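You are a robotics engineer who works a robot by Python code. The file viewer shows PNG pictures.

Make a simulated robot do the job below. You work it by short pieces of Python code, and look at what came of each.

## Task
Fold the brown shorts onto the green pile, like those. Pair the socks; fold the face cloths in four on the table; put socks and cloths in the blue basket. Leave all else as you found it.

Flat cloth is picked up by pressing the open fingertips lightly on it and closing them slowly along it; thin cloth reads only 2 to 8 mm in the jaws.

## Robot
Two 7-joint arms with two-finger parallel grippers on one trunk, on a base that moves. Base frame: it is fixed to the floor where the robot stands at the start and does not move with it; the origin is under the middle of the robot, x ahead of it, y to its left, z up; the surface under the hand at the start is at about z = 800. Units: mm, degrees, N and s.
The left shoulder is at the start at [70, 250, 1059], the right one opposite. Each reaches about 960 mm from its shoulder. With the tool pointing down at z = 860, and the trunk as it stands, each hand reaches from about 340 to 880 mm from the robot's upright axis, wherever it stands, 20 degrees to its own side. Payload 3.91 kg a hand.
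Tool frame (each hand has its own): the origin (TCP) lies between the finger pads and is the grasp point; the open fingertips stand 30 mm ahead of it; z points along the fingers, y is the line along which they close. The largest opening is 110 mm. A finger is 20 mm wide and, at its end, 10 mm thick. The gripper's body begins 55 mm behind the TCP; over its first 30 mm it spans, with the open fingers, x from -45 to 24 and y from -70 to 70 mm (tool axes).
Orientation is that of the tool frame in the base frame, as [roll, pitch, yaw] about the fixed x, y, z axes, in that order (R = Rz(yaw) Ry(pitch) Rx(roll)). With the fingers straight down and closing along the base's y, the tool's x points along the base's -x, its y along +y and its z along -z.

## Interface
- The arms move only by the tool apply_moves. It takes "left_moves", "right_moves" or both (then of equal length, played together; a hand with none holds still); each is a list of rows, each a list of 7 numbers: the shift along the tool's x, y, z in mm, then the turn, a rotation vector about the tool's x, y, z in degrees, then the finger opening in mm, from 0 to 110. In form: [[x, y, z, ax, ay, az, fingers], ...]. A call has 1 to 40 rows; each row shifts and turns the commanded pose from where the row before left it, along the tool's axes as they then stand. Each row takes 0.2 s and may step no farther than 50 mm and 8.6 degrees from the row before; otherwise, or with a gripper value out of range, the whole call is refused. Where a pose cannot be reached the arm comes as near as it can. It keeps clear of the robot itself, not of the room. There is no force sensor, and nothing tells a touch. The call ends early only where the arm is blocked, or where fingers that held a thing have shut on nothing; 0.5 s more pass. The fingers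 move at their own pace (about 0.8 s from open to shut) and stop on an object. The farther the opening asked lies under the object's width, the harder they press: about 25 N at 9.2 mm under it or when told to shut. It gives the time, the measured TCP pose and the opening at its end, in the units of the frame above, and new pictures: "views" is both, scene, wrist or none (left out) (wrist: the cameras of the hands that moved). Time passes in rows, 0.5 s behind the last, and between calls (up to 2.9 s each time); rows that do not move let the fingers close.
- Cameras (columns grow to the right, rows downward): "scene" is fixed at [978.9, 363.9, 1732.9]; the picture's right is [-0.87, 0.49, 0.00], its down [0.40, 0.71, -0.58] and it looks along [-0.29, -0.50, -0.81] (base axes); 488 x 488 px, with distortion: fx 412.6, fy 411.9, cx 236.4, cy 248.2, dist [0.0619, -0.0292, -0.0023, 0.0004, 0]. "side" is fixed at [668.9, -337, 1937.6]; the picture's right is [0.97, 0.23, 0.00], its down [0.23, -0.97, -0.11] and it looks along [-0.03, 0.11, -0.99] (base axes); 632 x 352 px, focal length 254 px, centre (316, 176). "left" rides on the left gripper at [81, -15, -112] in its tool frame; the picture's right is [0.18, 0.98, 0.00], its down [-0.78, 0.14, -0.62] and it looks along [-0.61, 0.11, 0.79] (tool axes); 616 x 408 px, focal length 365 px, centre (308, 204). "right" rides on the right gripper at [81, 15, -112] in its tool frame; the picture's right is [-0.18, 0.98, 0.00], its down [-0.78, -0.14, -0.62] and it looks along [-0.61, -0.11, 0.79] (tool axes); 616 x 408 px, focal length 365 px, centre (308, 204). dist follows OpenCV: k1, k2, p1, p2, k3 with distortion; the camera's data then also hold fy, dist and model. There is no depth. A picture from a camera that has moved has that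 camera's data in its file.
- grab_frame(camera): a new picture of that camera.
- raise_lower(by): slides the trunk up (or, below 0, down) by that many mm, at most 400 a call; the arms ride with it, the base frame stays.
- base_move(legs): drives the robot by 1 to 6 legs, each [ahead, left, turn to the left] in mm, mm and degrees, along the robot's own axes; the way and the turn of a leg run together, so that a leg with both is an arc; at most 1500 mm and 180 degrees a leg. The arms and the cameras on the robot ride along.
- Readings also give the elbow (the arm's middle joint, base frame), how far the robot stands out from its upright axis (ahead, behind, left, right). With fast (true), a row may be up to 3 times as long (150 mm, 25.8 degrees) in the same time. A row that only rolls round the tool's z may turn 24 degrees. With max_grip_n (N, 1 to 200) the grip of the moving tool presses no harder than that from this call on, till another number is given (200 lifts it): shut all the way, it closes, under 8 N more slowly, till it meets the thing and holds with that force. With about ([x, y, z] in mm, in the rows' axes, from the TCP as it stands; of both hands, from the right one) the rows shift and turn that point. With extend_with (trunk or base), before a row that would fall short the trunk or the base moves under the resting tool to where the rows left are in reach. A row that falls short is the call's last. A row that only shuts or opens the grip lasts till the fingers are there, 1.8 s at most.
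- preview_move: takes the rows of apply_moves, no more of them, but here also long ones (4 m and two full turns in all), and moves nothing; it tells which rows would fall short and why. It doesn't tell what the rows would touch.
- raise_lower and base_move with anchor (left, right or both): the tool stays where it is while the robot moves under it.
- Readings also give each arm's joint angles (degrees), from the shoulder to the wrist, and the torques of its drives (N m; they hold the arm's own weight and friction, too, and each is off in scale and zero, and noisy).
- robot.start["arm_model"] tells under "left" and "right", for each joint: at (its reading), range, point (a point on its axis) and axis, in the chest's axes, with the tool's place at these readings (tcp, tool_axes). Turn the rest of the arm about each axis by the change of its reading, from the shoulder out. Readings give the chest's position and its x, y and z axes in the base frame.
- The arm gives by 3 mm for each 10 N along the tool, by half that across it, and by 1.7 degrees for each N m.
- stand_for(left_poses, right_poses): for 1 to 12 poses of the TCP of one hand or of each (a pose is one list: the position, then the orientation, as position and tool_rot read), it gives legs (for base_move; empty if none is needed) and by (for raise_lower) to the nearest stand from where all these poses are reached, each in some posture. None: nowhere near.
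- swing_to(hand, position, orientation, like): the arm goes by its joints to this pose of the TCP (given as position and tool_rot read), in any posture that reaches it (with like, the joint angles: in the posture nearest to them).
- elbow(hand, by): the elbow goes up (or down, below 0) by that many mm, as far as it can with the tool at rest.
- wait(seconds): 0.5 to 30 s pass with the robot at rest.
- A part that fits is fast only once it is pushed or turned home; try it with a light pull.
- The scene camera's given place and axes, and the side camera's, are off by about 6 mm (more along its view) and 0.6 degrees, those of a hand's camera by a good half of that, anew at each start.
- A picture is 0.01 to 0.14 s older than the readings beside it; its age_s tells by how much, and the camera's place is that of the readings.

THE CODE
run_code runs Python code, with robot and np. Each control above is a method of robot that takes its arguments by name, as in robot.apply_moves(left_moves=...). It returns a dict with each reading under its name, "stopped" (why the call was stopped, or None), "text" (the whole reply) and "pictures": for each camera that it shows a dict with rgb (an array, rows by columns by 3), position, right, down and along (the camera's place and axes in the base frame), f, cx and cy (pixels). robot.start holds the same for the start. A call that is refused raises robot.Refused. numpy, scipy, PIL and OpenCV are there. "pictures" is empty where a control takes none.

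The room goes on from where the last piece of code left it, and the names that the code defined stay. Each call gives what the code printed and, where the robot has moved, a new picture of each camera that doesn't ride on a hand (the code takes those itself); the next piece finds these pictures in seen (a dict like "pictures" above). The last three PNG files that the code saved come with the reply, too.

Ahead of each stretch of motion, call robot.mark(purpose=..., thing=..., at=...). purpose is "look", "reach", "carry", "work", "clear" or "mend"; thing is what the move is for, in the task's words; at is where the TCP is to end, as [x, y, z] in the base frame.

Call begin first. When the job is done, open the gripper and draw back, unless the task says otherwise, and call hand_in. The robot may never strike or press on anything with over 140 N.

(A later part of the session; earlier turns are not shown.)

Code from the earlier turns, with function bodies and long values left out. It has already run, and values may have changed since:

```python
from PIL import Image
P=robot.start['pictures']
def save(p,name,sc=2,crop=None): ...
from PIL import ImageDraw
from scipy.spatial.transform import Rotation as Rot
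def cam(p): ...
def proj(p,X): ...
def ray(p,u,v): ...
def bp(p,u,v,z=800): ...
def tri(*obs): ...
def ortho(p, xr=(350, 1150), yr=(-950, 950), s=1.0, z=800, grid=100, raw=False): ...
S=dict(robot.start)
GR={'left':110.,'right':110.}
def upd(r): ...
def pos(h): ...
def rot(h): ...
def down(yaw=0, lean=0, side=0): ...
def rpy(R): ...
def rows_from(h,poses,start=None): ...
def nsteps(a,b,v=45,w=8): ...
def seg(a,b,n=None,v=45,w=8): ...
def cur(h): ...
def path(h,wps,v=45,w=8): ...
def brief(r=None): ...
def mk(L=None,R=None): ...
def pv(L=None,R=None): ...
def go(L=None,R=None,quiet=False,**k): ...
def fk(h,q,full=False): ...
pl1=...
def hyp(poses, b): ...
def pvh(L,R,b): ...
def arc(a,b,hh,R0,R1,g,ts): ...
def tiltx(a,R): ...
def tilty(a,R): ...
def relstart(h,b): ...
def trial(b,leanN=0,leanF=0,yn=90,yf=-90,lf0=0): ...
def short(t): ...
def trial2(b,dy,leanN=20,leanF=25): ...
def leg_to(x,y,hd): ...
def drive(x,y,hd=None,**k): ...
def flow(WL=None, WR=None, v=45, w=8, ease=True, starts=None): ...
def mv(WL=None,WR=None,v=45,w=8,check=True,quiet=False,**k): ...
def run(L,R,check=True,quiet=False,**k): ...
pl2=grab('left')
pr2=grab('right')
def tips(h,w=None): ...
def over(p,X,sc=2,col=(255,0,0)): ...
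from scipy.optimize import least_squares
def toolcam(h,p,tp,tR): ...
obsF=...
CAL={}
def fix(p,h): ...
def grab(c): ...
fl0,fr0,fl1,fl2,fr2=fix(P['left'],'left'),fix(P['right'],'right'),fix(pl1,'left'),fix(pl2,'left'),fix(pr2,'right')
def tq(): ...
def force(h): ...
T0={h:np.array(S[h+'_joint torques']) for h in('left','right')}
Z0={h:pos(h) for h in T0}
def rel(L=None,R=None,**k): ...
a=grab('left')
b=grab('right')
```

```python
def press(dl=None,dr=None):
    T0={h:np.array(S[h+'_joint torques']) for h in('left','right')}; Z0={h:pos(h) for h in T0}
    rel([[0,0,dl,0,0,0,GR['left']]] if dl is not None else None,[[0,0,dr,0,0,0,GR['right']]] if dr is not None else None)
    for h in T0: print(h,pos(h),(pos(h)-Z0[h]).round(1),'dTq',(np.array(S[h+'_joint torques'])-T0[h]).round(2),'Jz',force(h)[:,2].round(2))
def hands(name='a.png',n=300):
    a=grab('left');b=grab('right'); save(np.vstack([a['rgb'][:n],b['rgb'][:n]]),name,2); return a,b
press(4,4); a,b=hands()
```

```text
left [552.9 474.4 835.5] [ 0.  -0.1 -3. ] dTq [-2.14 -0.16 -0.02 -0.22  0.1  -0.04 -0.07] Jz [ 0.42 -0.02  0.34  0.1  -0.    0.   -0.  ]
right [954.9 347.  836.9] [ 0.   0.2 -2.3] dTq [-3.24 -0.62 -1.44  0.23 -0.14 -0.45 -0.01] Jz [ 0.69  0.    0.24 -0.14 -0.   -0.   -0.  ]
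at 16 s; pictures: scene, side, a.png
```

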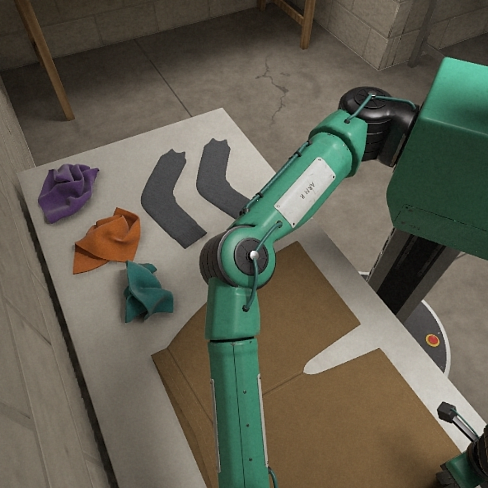

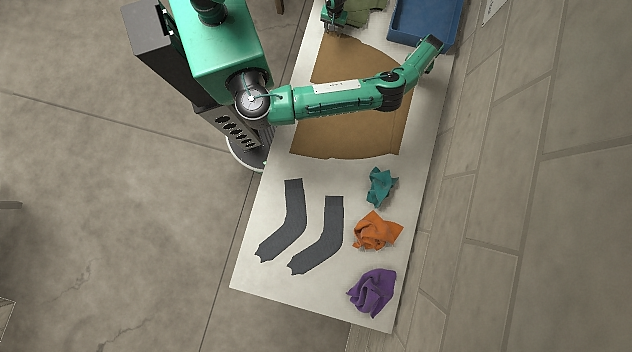

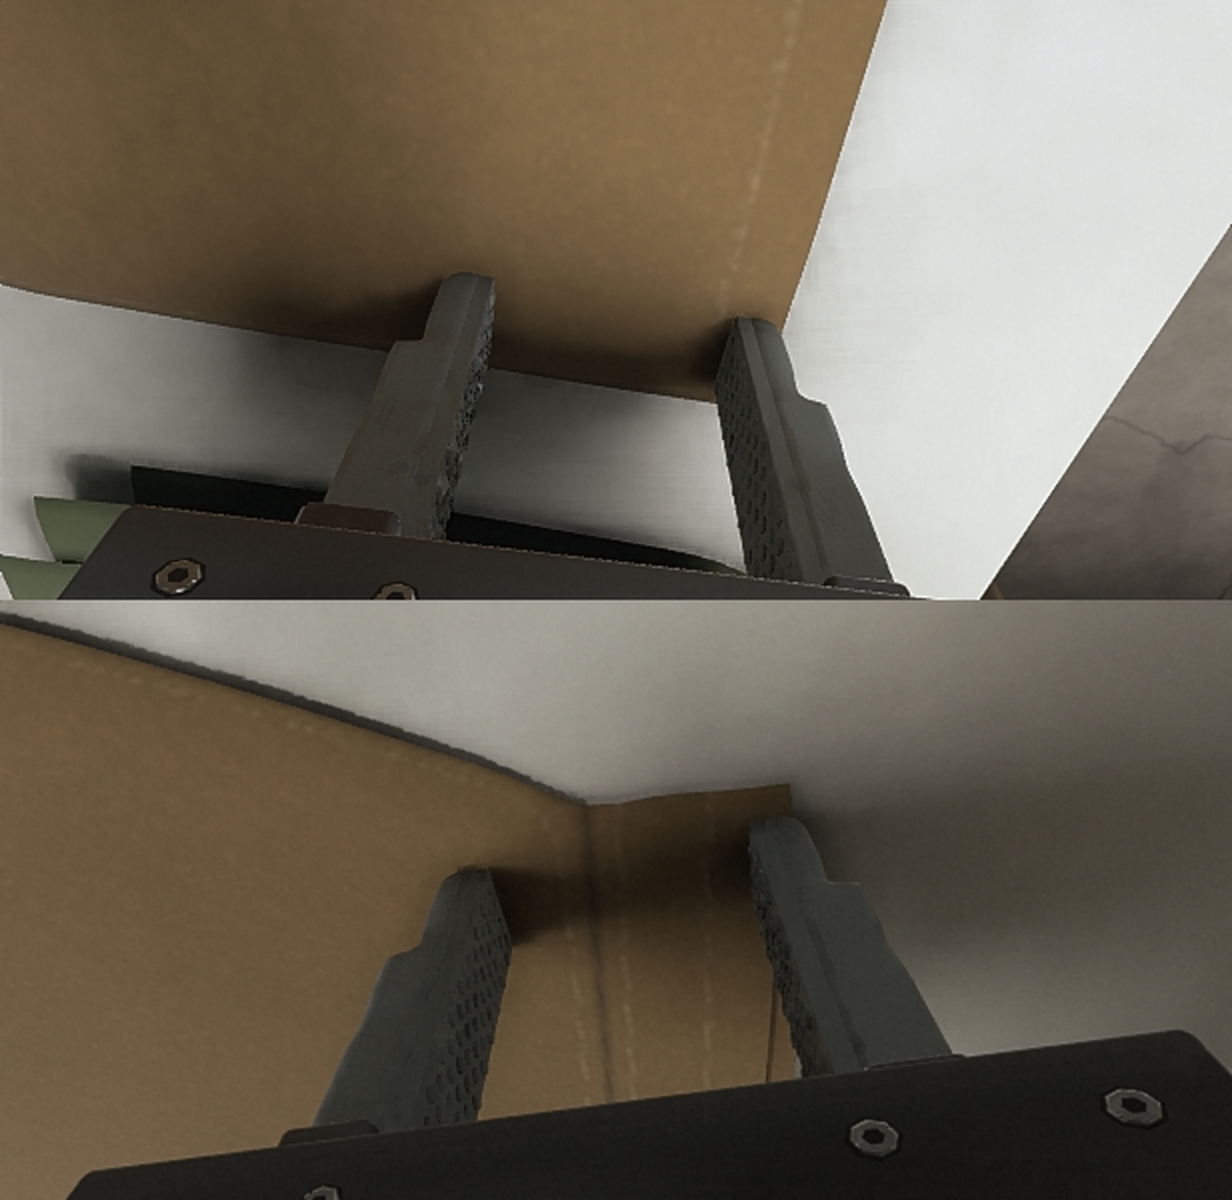

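```python
robot.mark(purpose='reach',thing='brown shorts',at=[575,472,835])
ws=[45,38,31,24,17,10,0,0]
dy=[-3.5,-3.5,-3.5,-3.5,-3.5,-3,-2,0]
L=[[0,d,1.0 if i==0 else 0,0,0,0,w] for i,(d,w) in enumerate(zip(dy,ws))]
R=[[0,d,0,0,0,0,w] for d,w in zip(dy,ws)]
rel(L,R); brief(); tq(); a,b=hands()
```

```text
t 17.6 stopped None base [226.3, 69.6, 32.9] chest [230.8, 72.9, 1201.1]
  left [574.6, 472.4, 835.5] [179.9, 0.2, -94.9] w 4.0 elb [287.0, 686.1, 1125.0] q [77.1, 38.4, -101.0, 108.8, -106.4, 75.7, -54.4]
  right [932.8, 346.8, 837.1] [179.7, -0.4, 89.7] w 10.3 elb [796.3, 42.1, 1201.2] q [91.7, 14.5, -126.6, 57.3, -67.3, 60.7, -20.1]
  tq L [21.27, 1.34, 8.01, 1.14, -0.27, -0.1, -0.02] R [32.36, -0.15, 7.17, -2.52, 0.18, 0.17, 0.06]
at 18 s; pictures: scene, side, a.png
```

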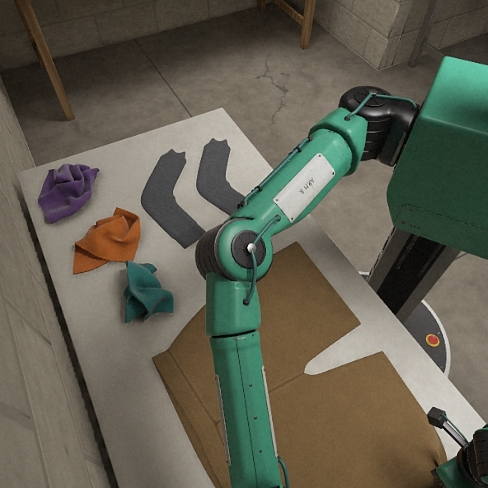

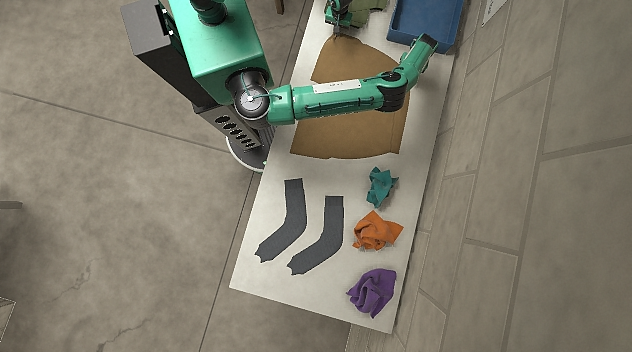

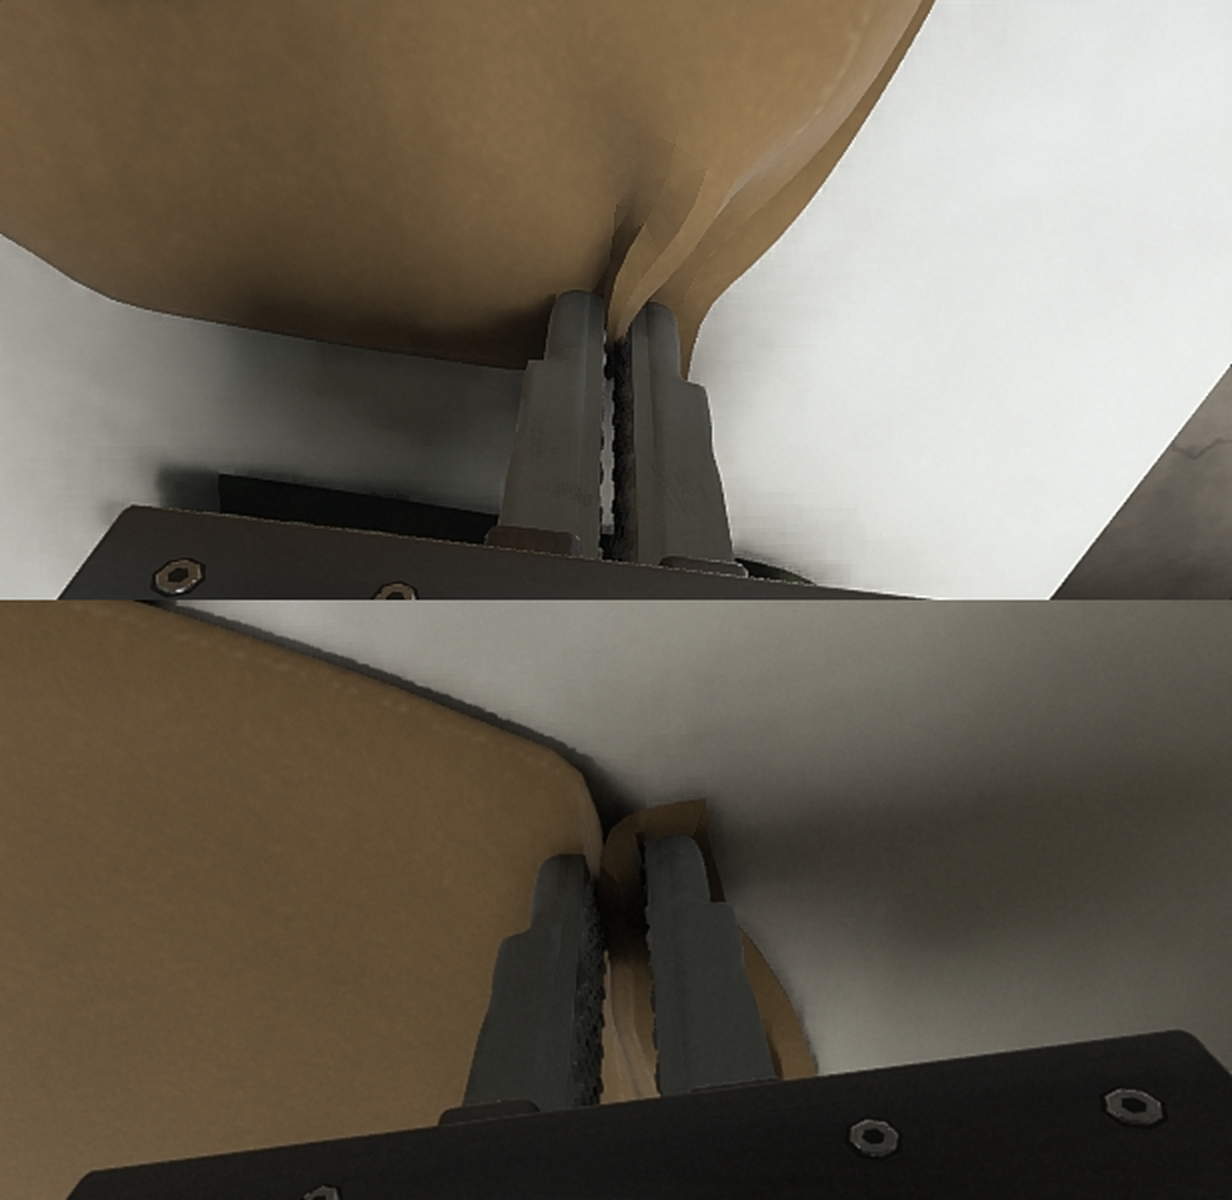

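```python
robot.mark(purpose='work',thing='brown shorts',at=[570,292,995])
RN,RF=down(87),down(-90)
mv([([575,462,875],down(85),0),([573,400,945],RN,0),([570,292,995],tiltx(8,RN),0)],
   [([933,342,865],RF,0),([932,320,910],RF,0),([931,283,940],tiltx(10,RF),0)],v=35)
a,b=hands()
```

```text
t 20.4 stopped None base [226.3, 69.6, 32.9] chest [231.9, 72.4, 1198.1]
  left [570.0, 291.8, 993.1] [179.5, 8.0, -93.1] w 3.9 elb [427.0, 606.1, 1203.8] q [91.0, 15.8, -93.4, 120.1, -93.6, 94.4, -21.9]
  right [931.3, 282.2, 938.1] [-179.8, -9.9, 90.3] w 10.2 elb [814.0, -73.9, 1275.3] q [104.4, 30.9, -125.4, 79.6, -67.9, 56.2, -18.2]
at 21 s; pictures: scene, side, a.png
```

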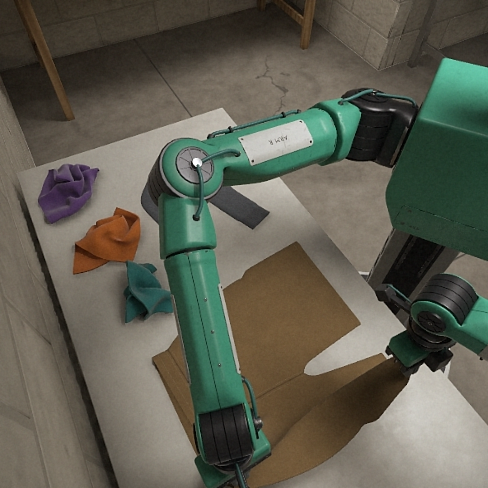

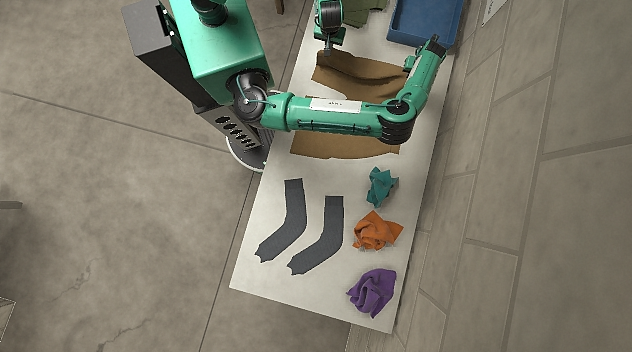

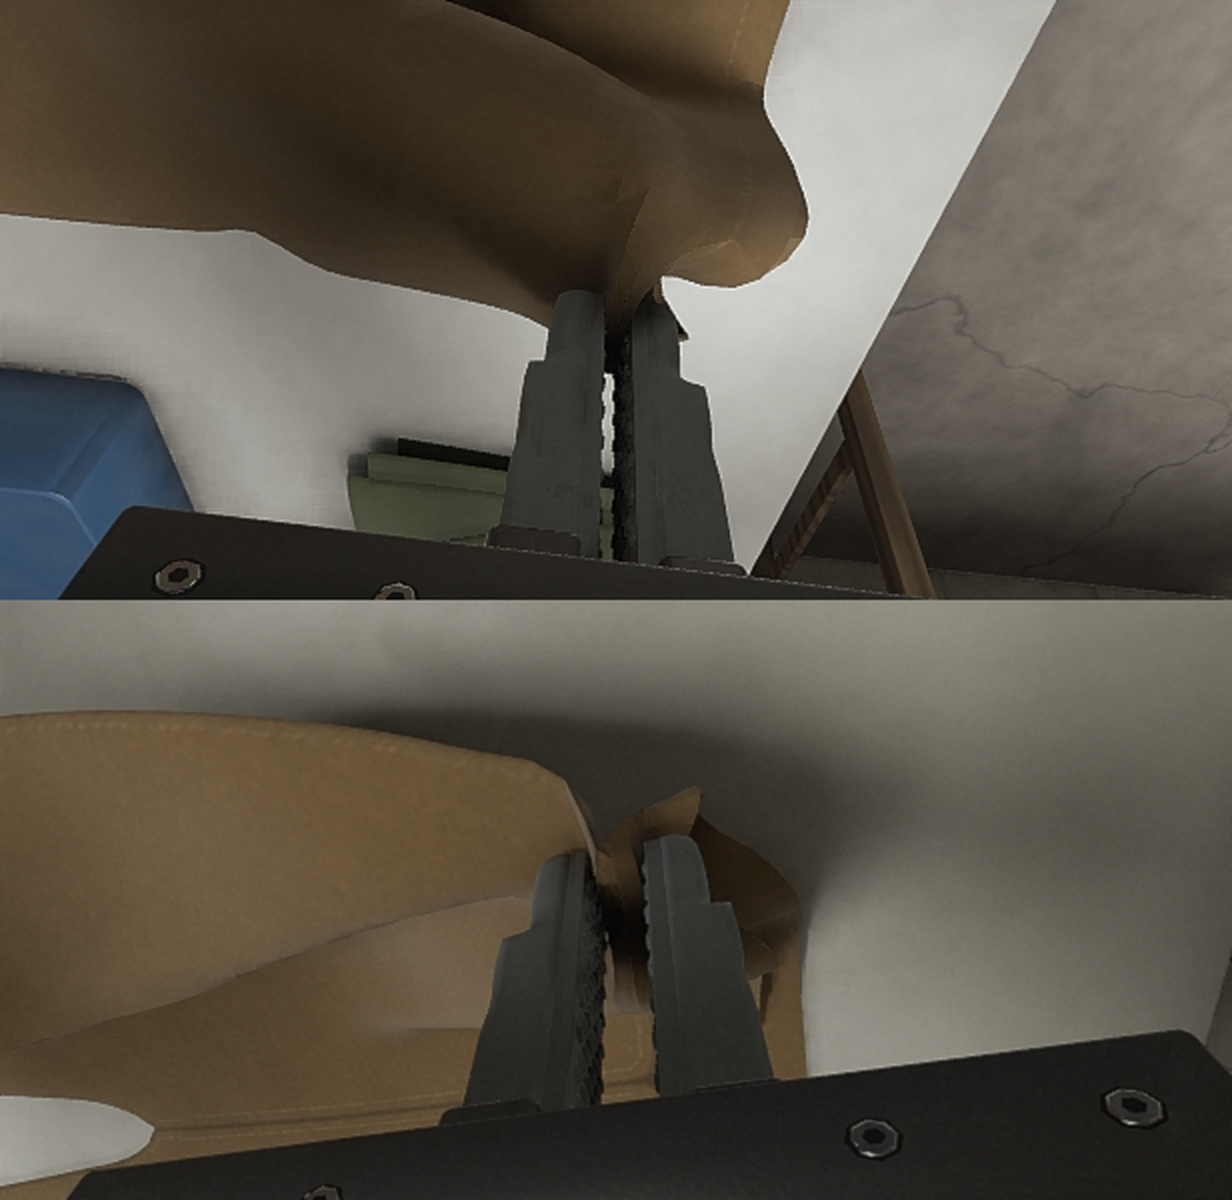

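```python
save(seen['scene'],'a.png',4,(130,220,488,488)); save(seen['side'],'b.png',6,(270,0,470,170))
def second(b,ln,lf):
    RN,RF=down(90),down(-90)
    N=[([568,172,1080],tiltx(ln*.6,RN),0),([565,20,1010],tiltx(ln,RN),0),([562,-115,850],tiltx(ln,RN),0)]
    F=[([930,163,985],tiltx(lf*.6,RF),0),([927,70,945],tiltx(lf,RF),0),([924,-20,850],tiltx(lf,RF),0)]
    return short(pvh(N,F,b)['text'])
for b in [(226,-170,33,1199),(226,-230,33,1199),(200,-200,33,1199),(226,-200,25,1199)]:
    for ln,lf in[(25,45),(35,55)]: print(b,ln,lf,second(b,ln,lf))
print(short(pv([([568,172,1080],tiltx(20,down(90)),0)],[([930,163,985],tiltx(30,down(-90)),0)])['text']))
```

```text
(226, -170, 33, 1199) 25 45 every row is in reach
(226, -170, 33, 1199) 35 55 every row is in reach
(226, -230, 33, 1199) 25 45 every row is in reach
(226, -230, 33, 1199) 35 55 every row is in reach
(200, -200, 33, 1199) 25 45 every row is in reach
(200, -200, 33, 1199) 35 55 every row is in reach
(226, -200, 25, 1199) 25 45 every row is in reach
(226, -200, 25, 1199) 35 55 every row is in reach
every row is in reach
every row is in reach
at 21 s; pictures: scene, side, a.png, b.png
```

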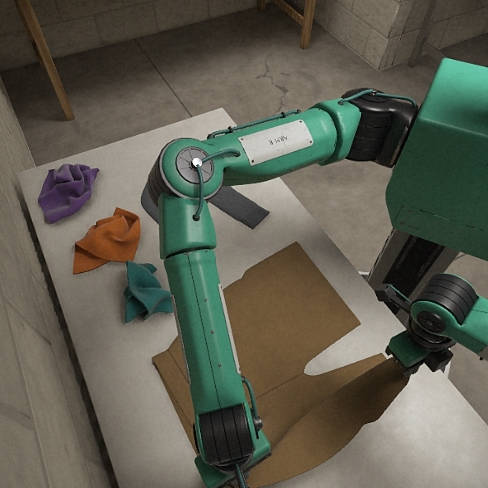

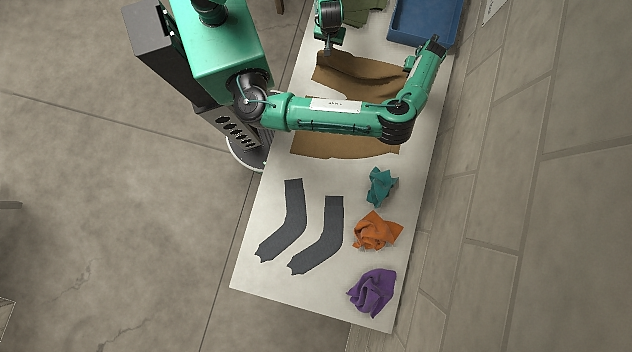

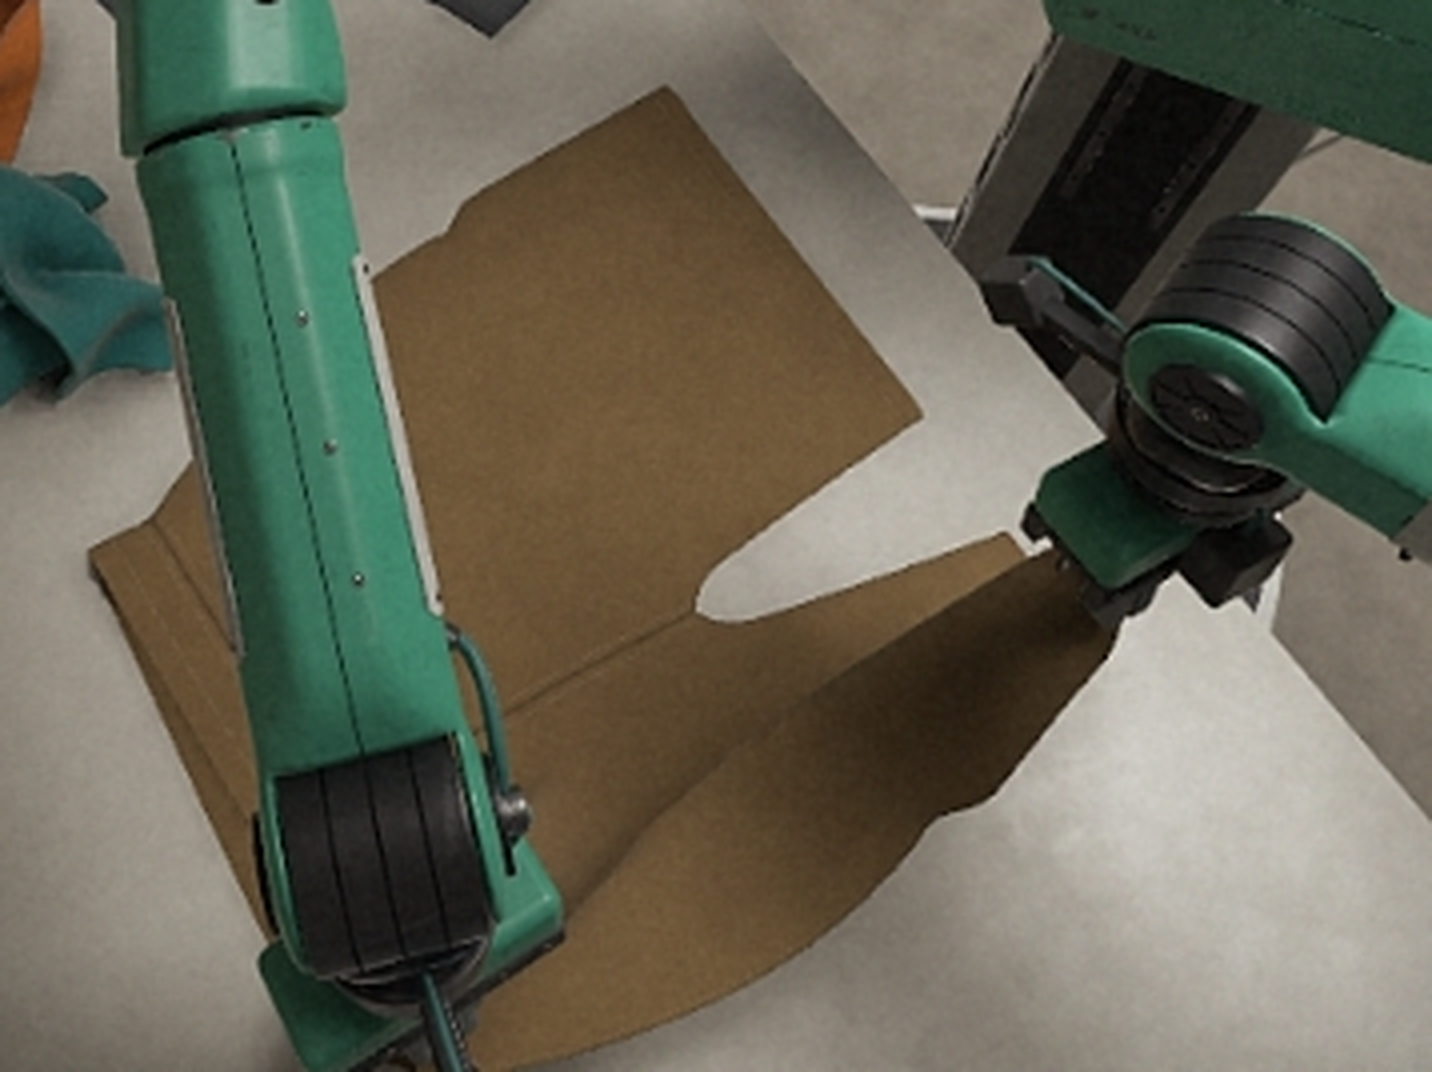

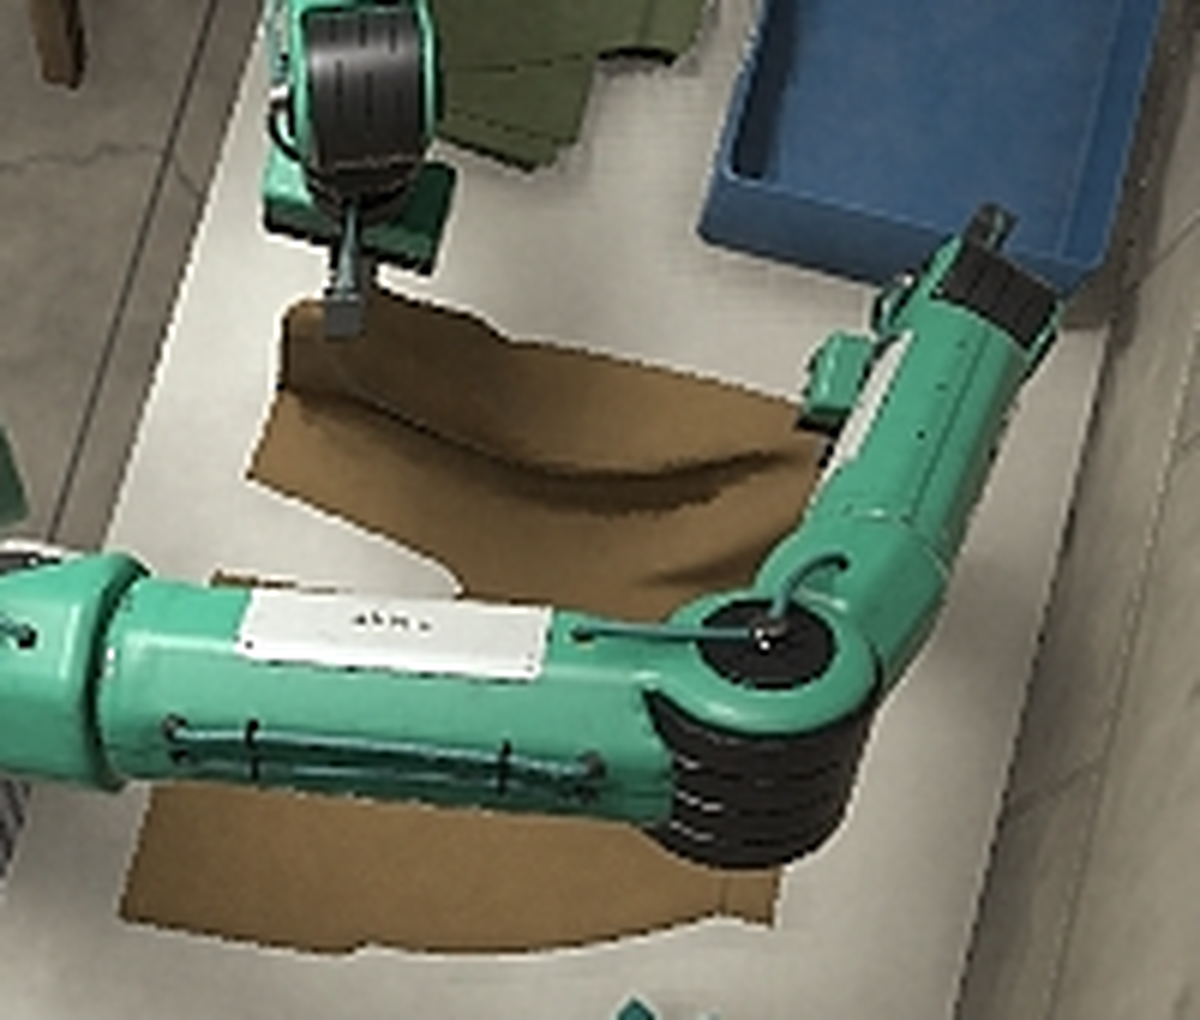

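```python
robot.mark(purpose='work',thing='brown shorts',at=[566,165,1095])
RN,RF=down(90),down(-90)
mv([([568,235,1065],tiltx(18,RN),0),([566,155,1095],tiltx(32,RN),0)],
   [([931,225,978],tiltx(25,RF),0),([930,145,990],tiltx(45,RF),0)],v=35)
a,b=hands('c.png')
def fixed(c1=(130,200,488,488),c2=(270,0,470,170),s1=3,s2=5):
    save(grab('scene'),'a.png',s1,c1); save(grab('side'),'b.png',s2,c2)
fixed()
```

```text
t 23.3 stopped None base [226.3, 69.6, 32.9] chest [232.2, 70.4, 1199.6]
  left [565.8, 155.5, 1094.4] [179.9, 32.0, -90.1] w 3.9 elb [495.0, 396.0, 1386.9] q [119.8, -15.1, -97.5, 106.8, -69.7, 100.0, -7.5]
  right [929.5, 145.6, 990.5] [179.7, -44.6, 90.2] w 10.2 elb [764.0, -307.2, 1227.2] q [101.6, 66.6, -115.5, 101.3, -60.2, 35.6, -40.9]
at 24 s; pictures: scene, side, c.png, a.png, b.png
```

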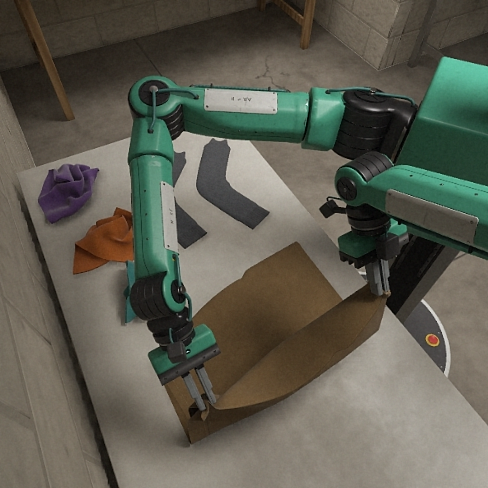

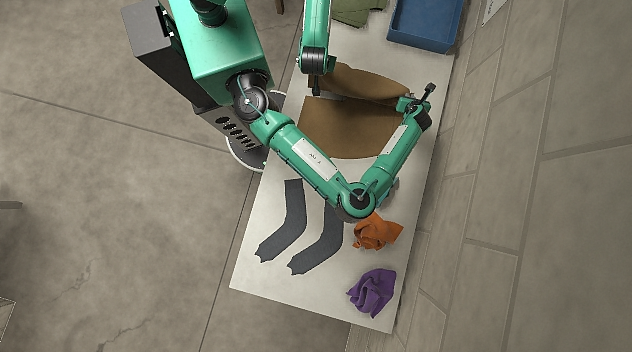

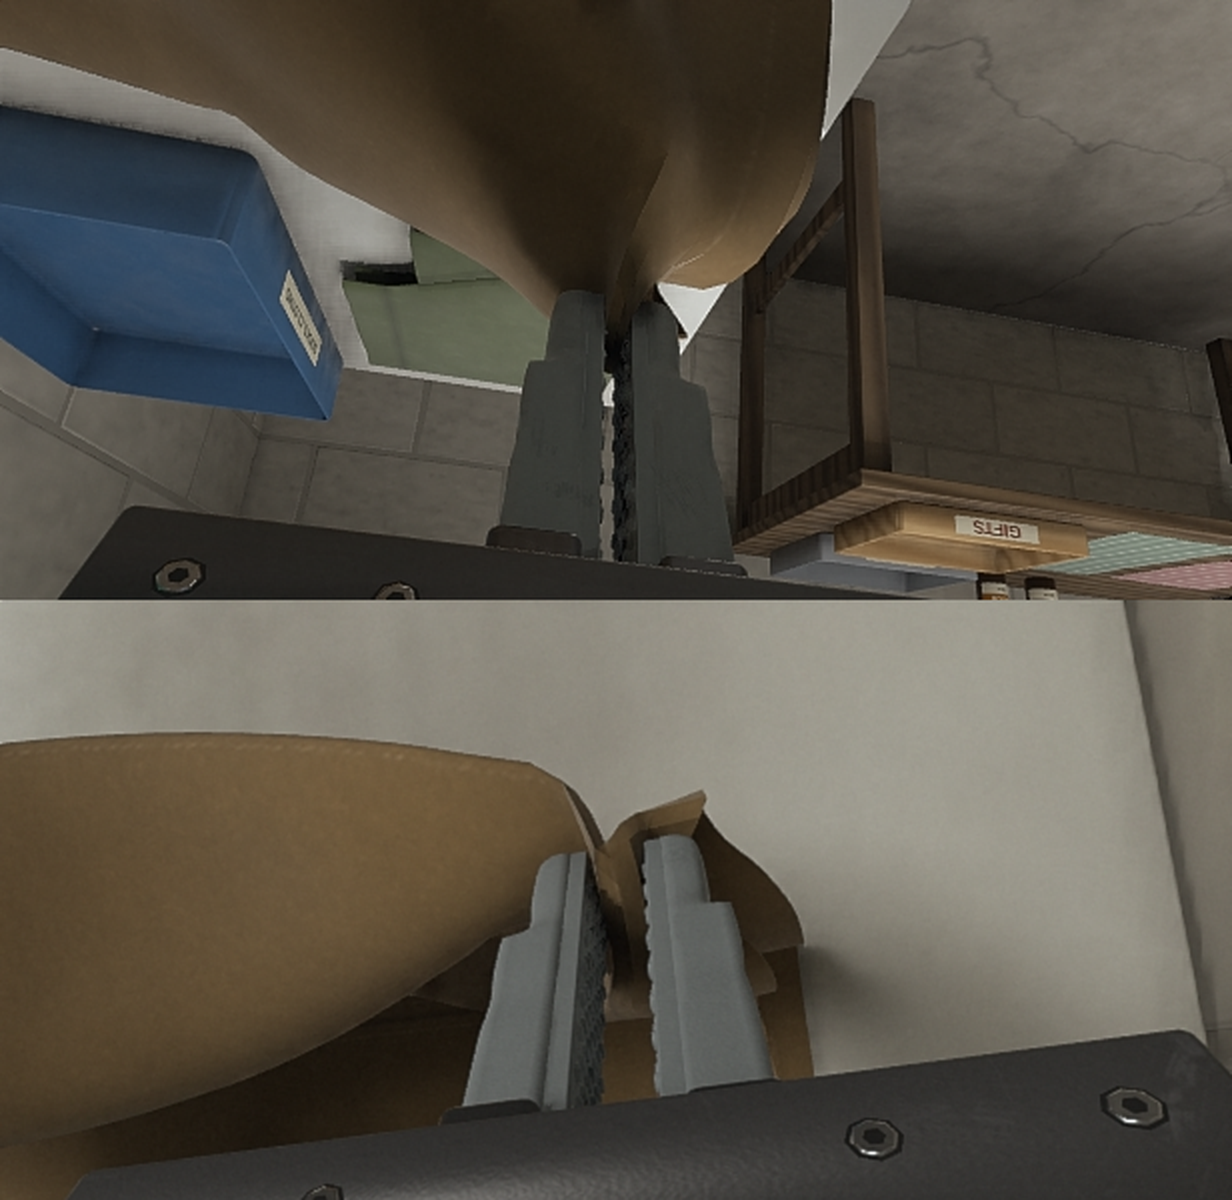

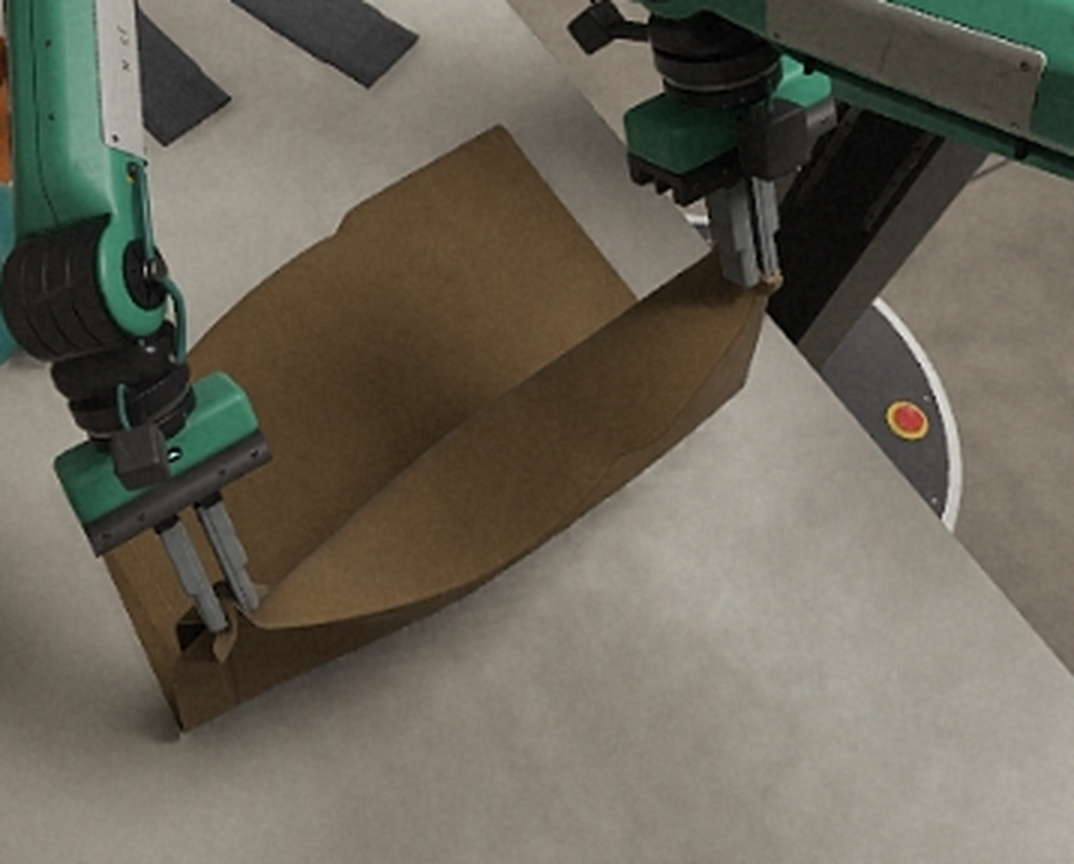

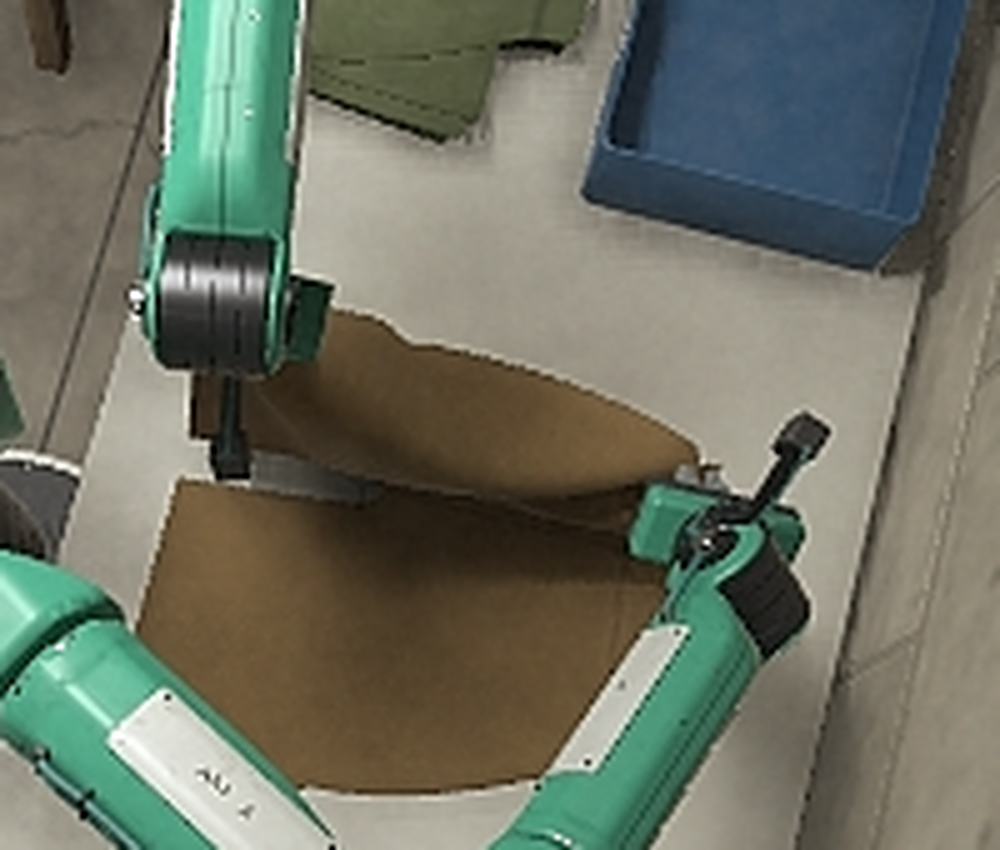

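```python
def second(b,ln,lf,zl=920,zr=885):
    RN,RF=down(90),down(-90)
    N=[([566,155,1095],tiltx(32,RN),0),([565,20,1050],tiltx(ln*.85,RN),0),([562,-105,zl],tiltx(ln,RN),0)]
    F=[([930,145,990],tiltx(45,RF),0),([927,65,960],tiltx(lf*.9,RF),0),([924,-15,zr],tiltx(lf,RF),0)]
    return short(pvh(N,F,b)['text'])
for b in [(226,-230,33,1199),(200,-280,33,1199),(180,-250,25,1199),(200,-330,40,1199),(226,-330,33,1199)]:
    for ln,lf in[(55,75),(70,85)]: print(b,ln,lf,second(b,ln,lf))
print('teal top',tri((P['scene'],255/2,523/2),(P['side'],200+530/3,622/3)),tri((P['scene'],345/2,595/2),(P['side'],200+510/3,520/3)))
save(P['scene'],'a.png',8,(105,245,190,335)); save(P['side'],'b.png',12,(355,155,410,215))
```

```text
(226, -230, 33, 1199) 55 75 left : row 3 (row 3: joint 2, 6 at its end ; short by 7.0 mm and 0.0 degrees; the last pose is in reach with t
(226, -230, 33, 1199) 70 85 left : row 3 (row 3: the arm would meet the robot's body; short by 89.0 mm and 6.0 degrees; the last pose is i
(200, -280, 33, 1199) 55 75 every row is in reach
(200, -280, 33, 1199) 70 85 left : row 3 (row 3: joint 2, 6 at its end ; short by 35.0 mm and 2.0 degrees; the last pose is in reach with 
(180, -250, 25, 1199) 55 75 every row is in reach
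(180, -250, 25, 1199) 70 85 left : row 3 (row 3: joint 2, 6 at its end ; short by 19.0 mm and 1.0 degrees; the last pose is in reach with 
(200, -330, 40, 1199) 55 75 every row is in reach
(200, -330, 40, 1199) 70 85 left : row 3 (row 3: joint 2, 6 at its end ; short by 28.0 mm and 2.0 degrees; the last pose is in reach with 
(226, -330, 33, 1199) 55 75 every row is in reach
(226, -330, 33, 1199) 70 85 every row is in reach
teal top (array([ 927.38982061, -288.51380031,  841.12749802]), [3.1, 3.1]) (array([ 870.19861013, -147.50491435,  820.2416395 ]), [1.0, 1.0])
at 24 s; pictures: scene, side, a.png, b.png
```

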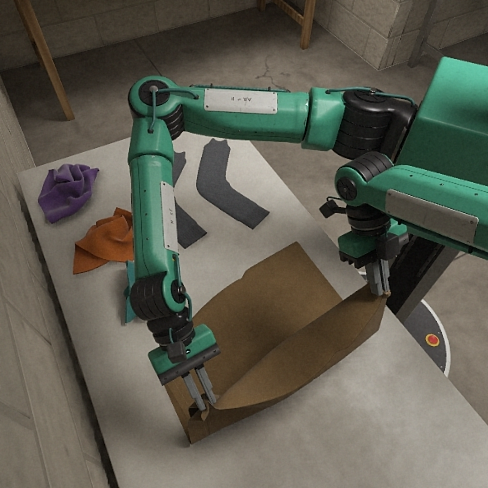

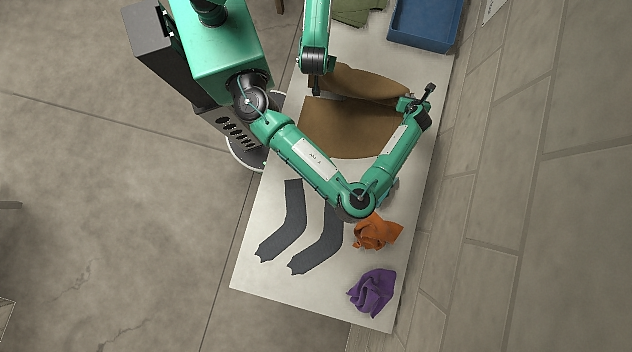

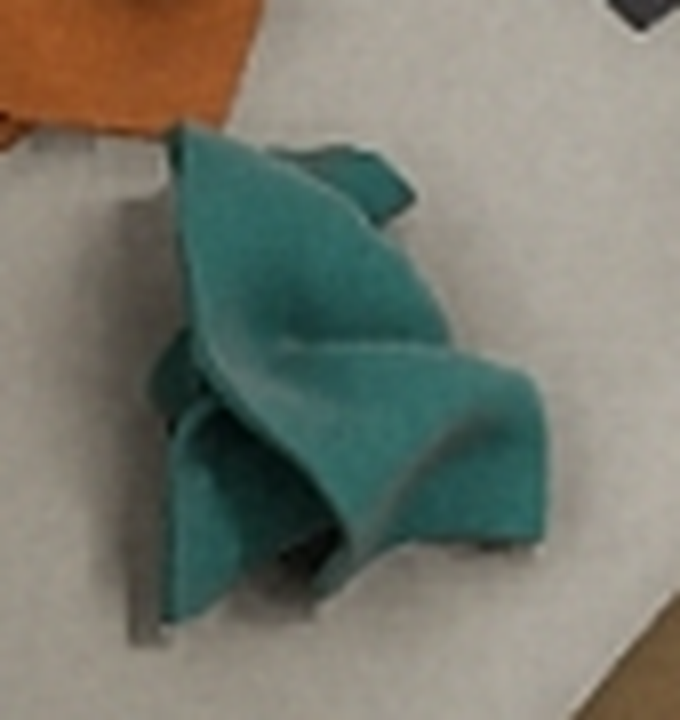

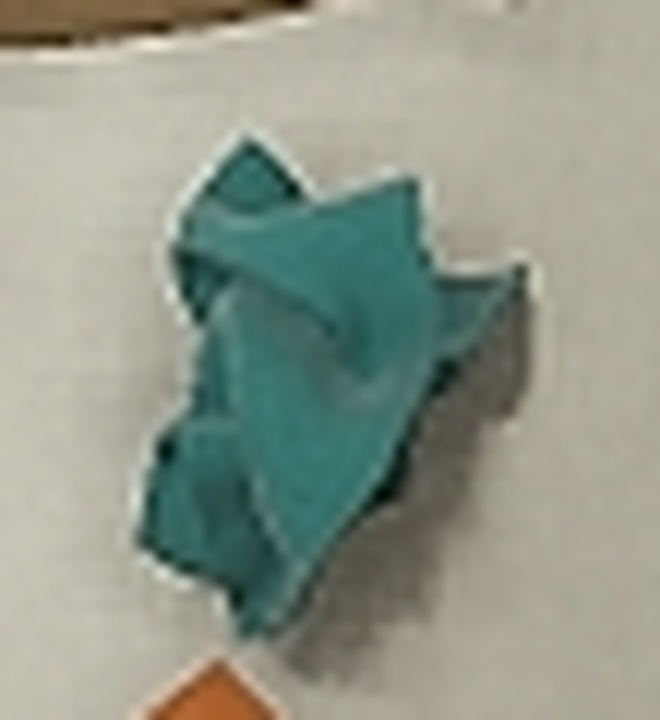

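```python
robot.mark(purpose='work',thing='brown shorts',at=[562,-85,925])
drive(226,-320,33,anchor='both')
RN,RF=down(90),down(-90)
mv([([565,30,1050],tiltx(55,RN),0),([562,-85,930],tiltx(66,RN),0)],
   [([927,70,965],tiltx(68,RF),0),([925,0,900],tiltx(80,RF),0)],v=30)
a,b=hands('c.png'); fixed()
```

```text
t 32.7 stopped None base [225.3, -319.7, 33.5] chest [230.7, -313.9, 1198.7]
  left [561.7, 160.3, 1093.4] [-179.9, 32.0, -89.7] w 3.9 elb [275.1, 273.0, 1359.1] q [119.8, 35.3, -115.6, 117.7, -95.3, 94.9, -46.3]
  right [924.4, 152.6, 990.6] [179.8, -44.7, 90.1] w 10.2 elb [787.0, -323.2, 1205.1] q [91.8, 11.8, -107.8, 51.7, -55.8, 36.1, -31.4]
t 35.8 stopped None base [225.3, -319.6, 33.5] chest [231.4, -316.6, 1198.8]
  left [562.1, -86.7, 930.5] [179.6, 66.2, -90.4] w 3.9 elb [534.0, -19.0, 1288.1] q [106.3, -23.1, -131.0, 106.8, -87.5, 107.1, -0.6]
  right [925.6, -1.8, 899.6] [-179.4, -80.1, 89.4] w 10.2 elb [758.9, -518.9, 984.0] q [49.1, 34.4, -60.8, 74.3, -43.3, 23.7, -82.4]
at 36 s; pictures: scene, side, c.png, a.png, b.png
```

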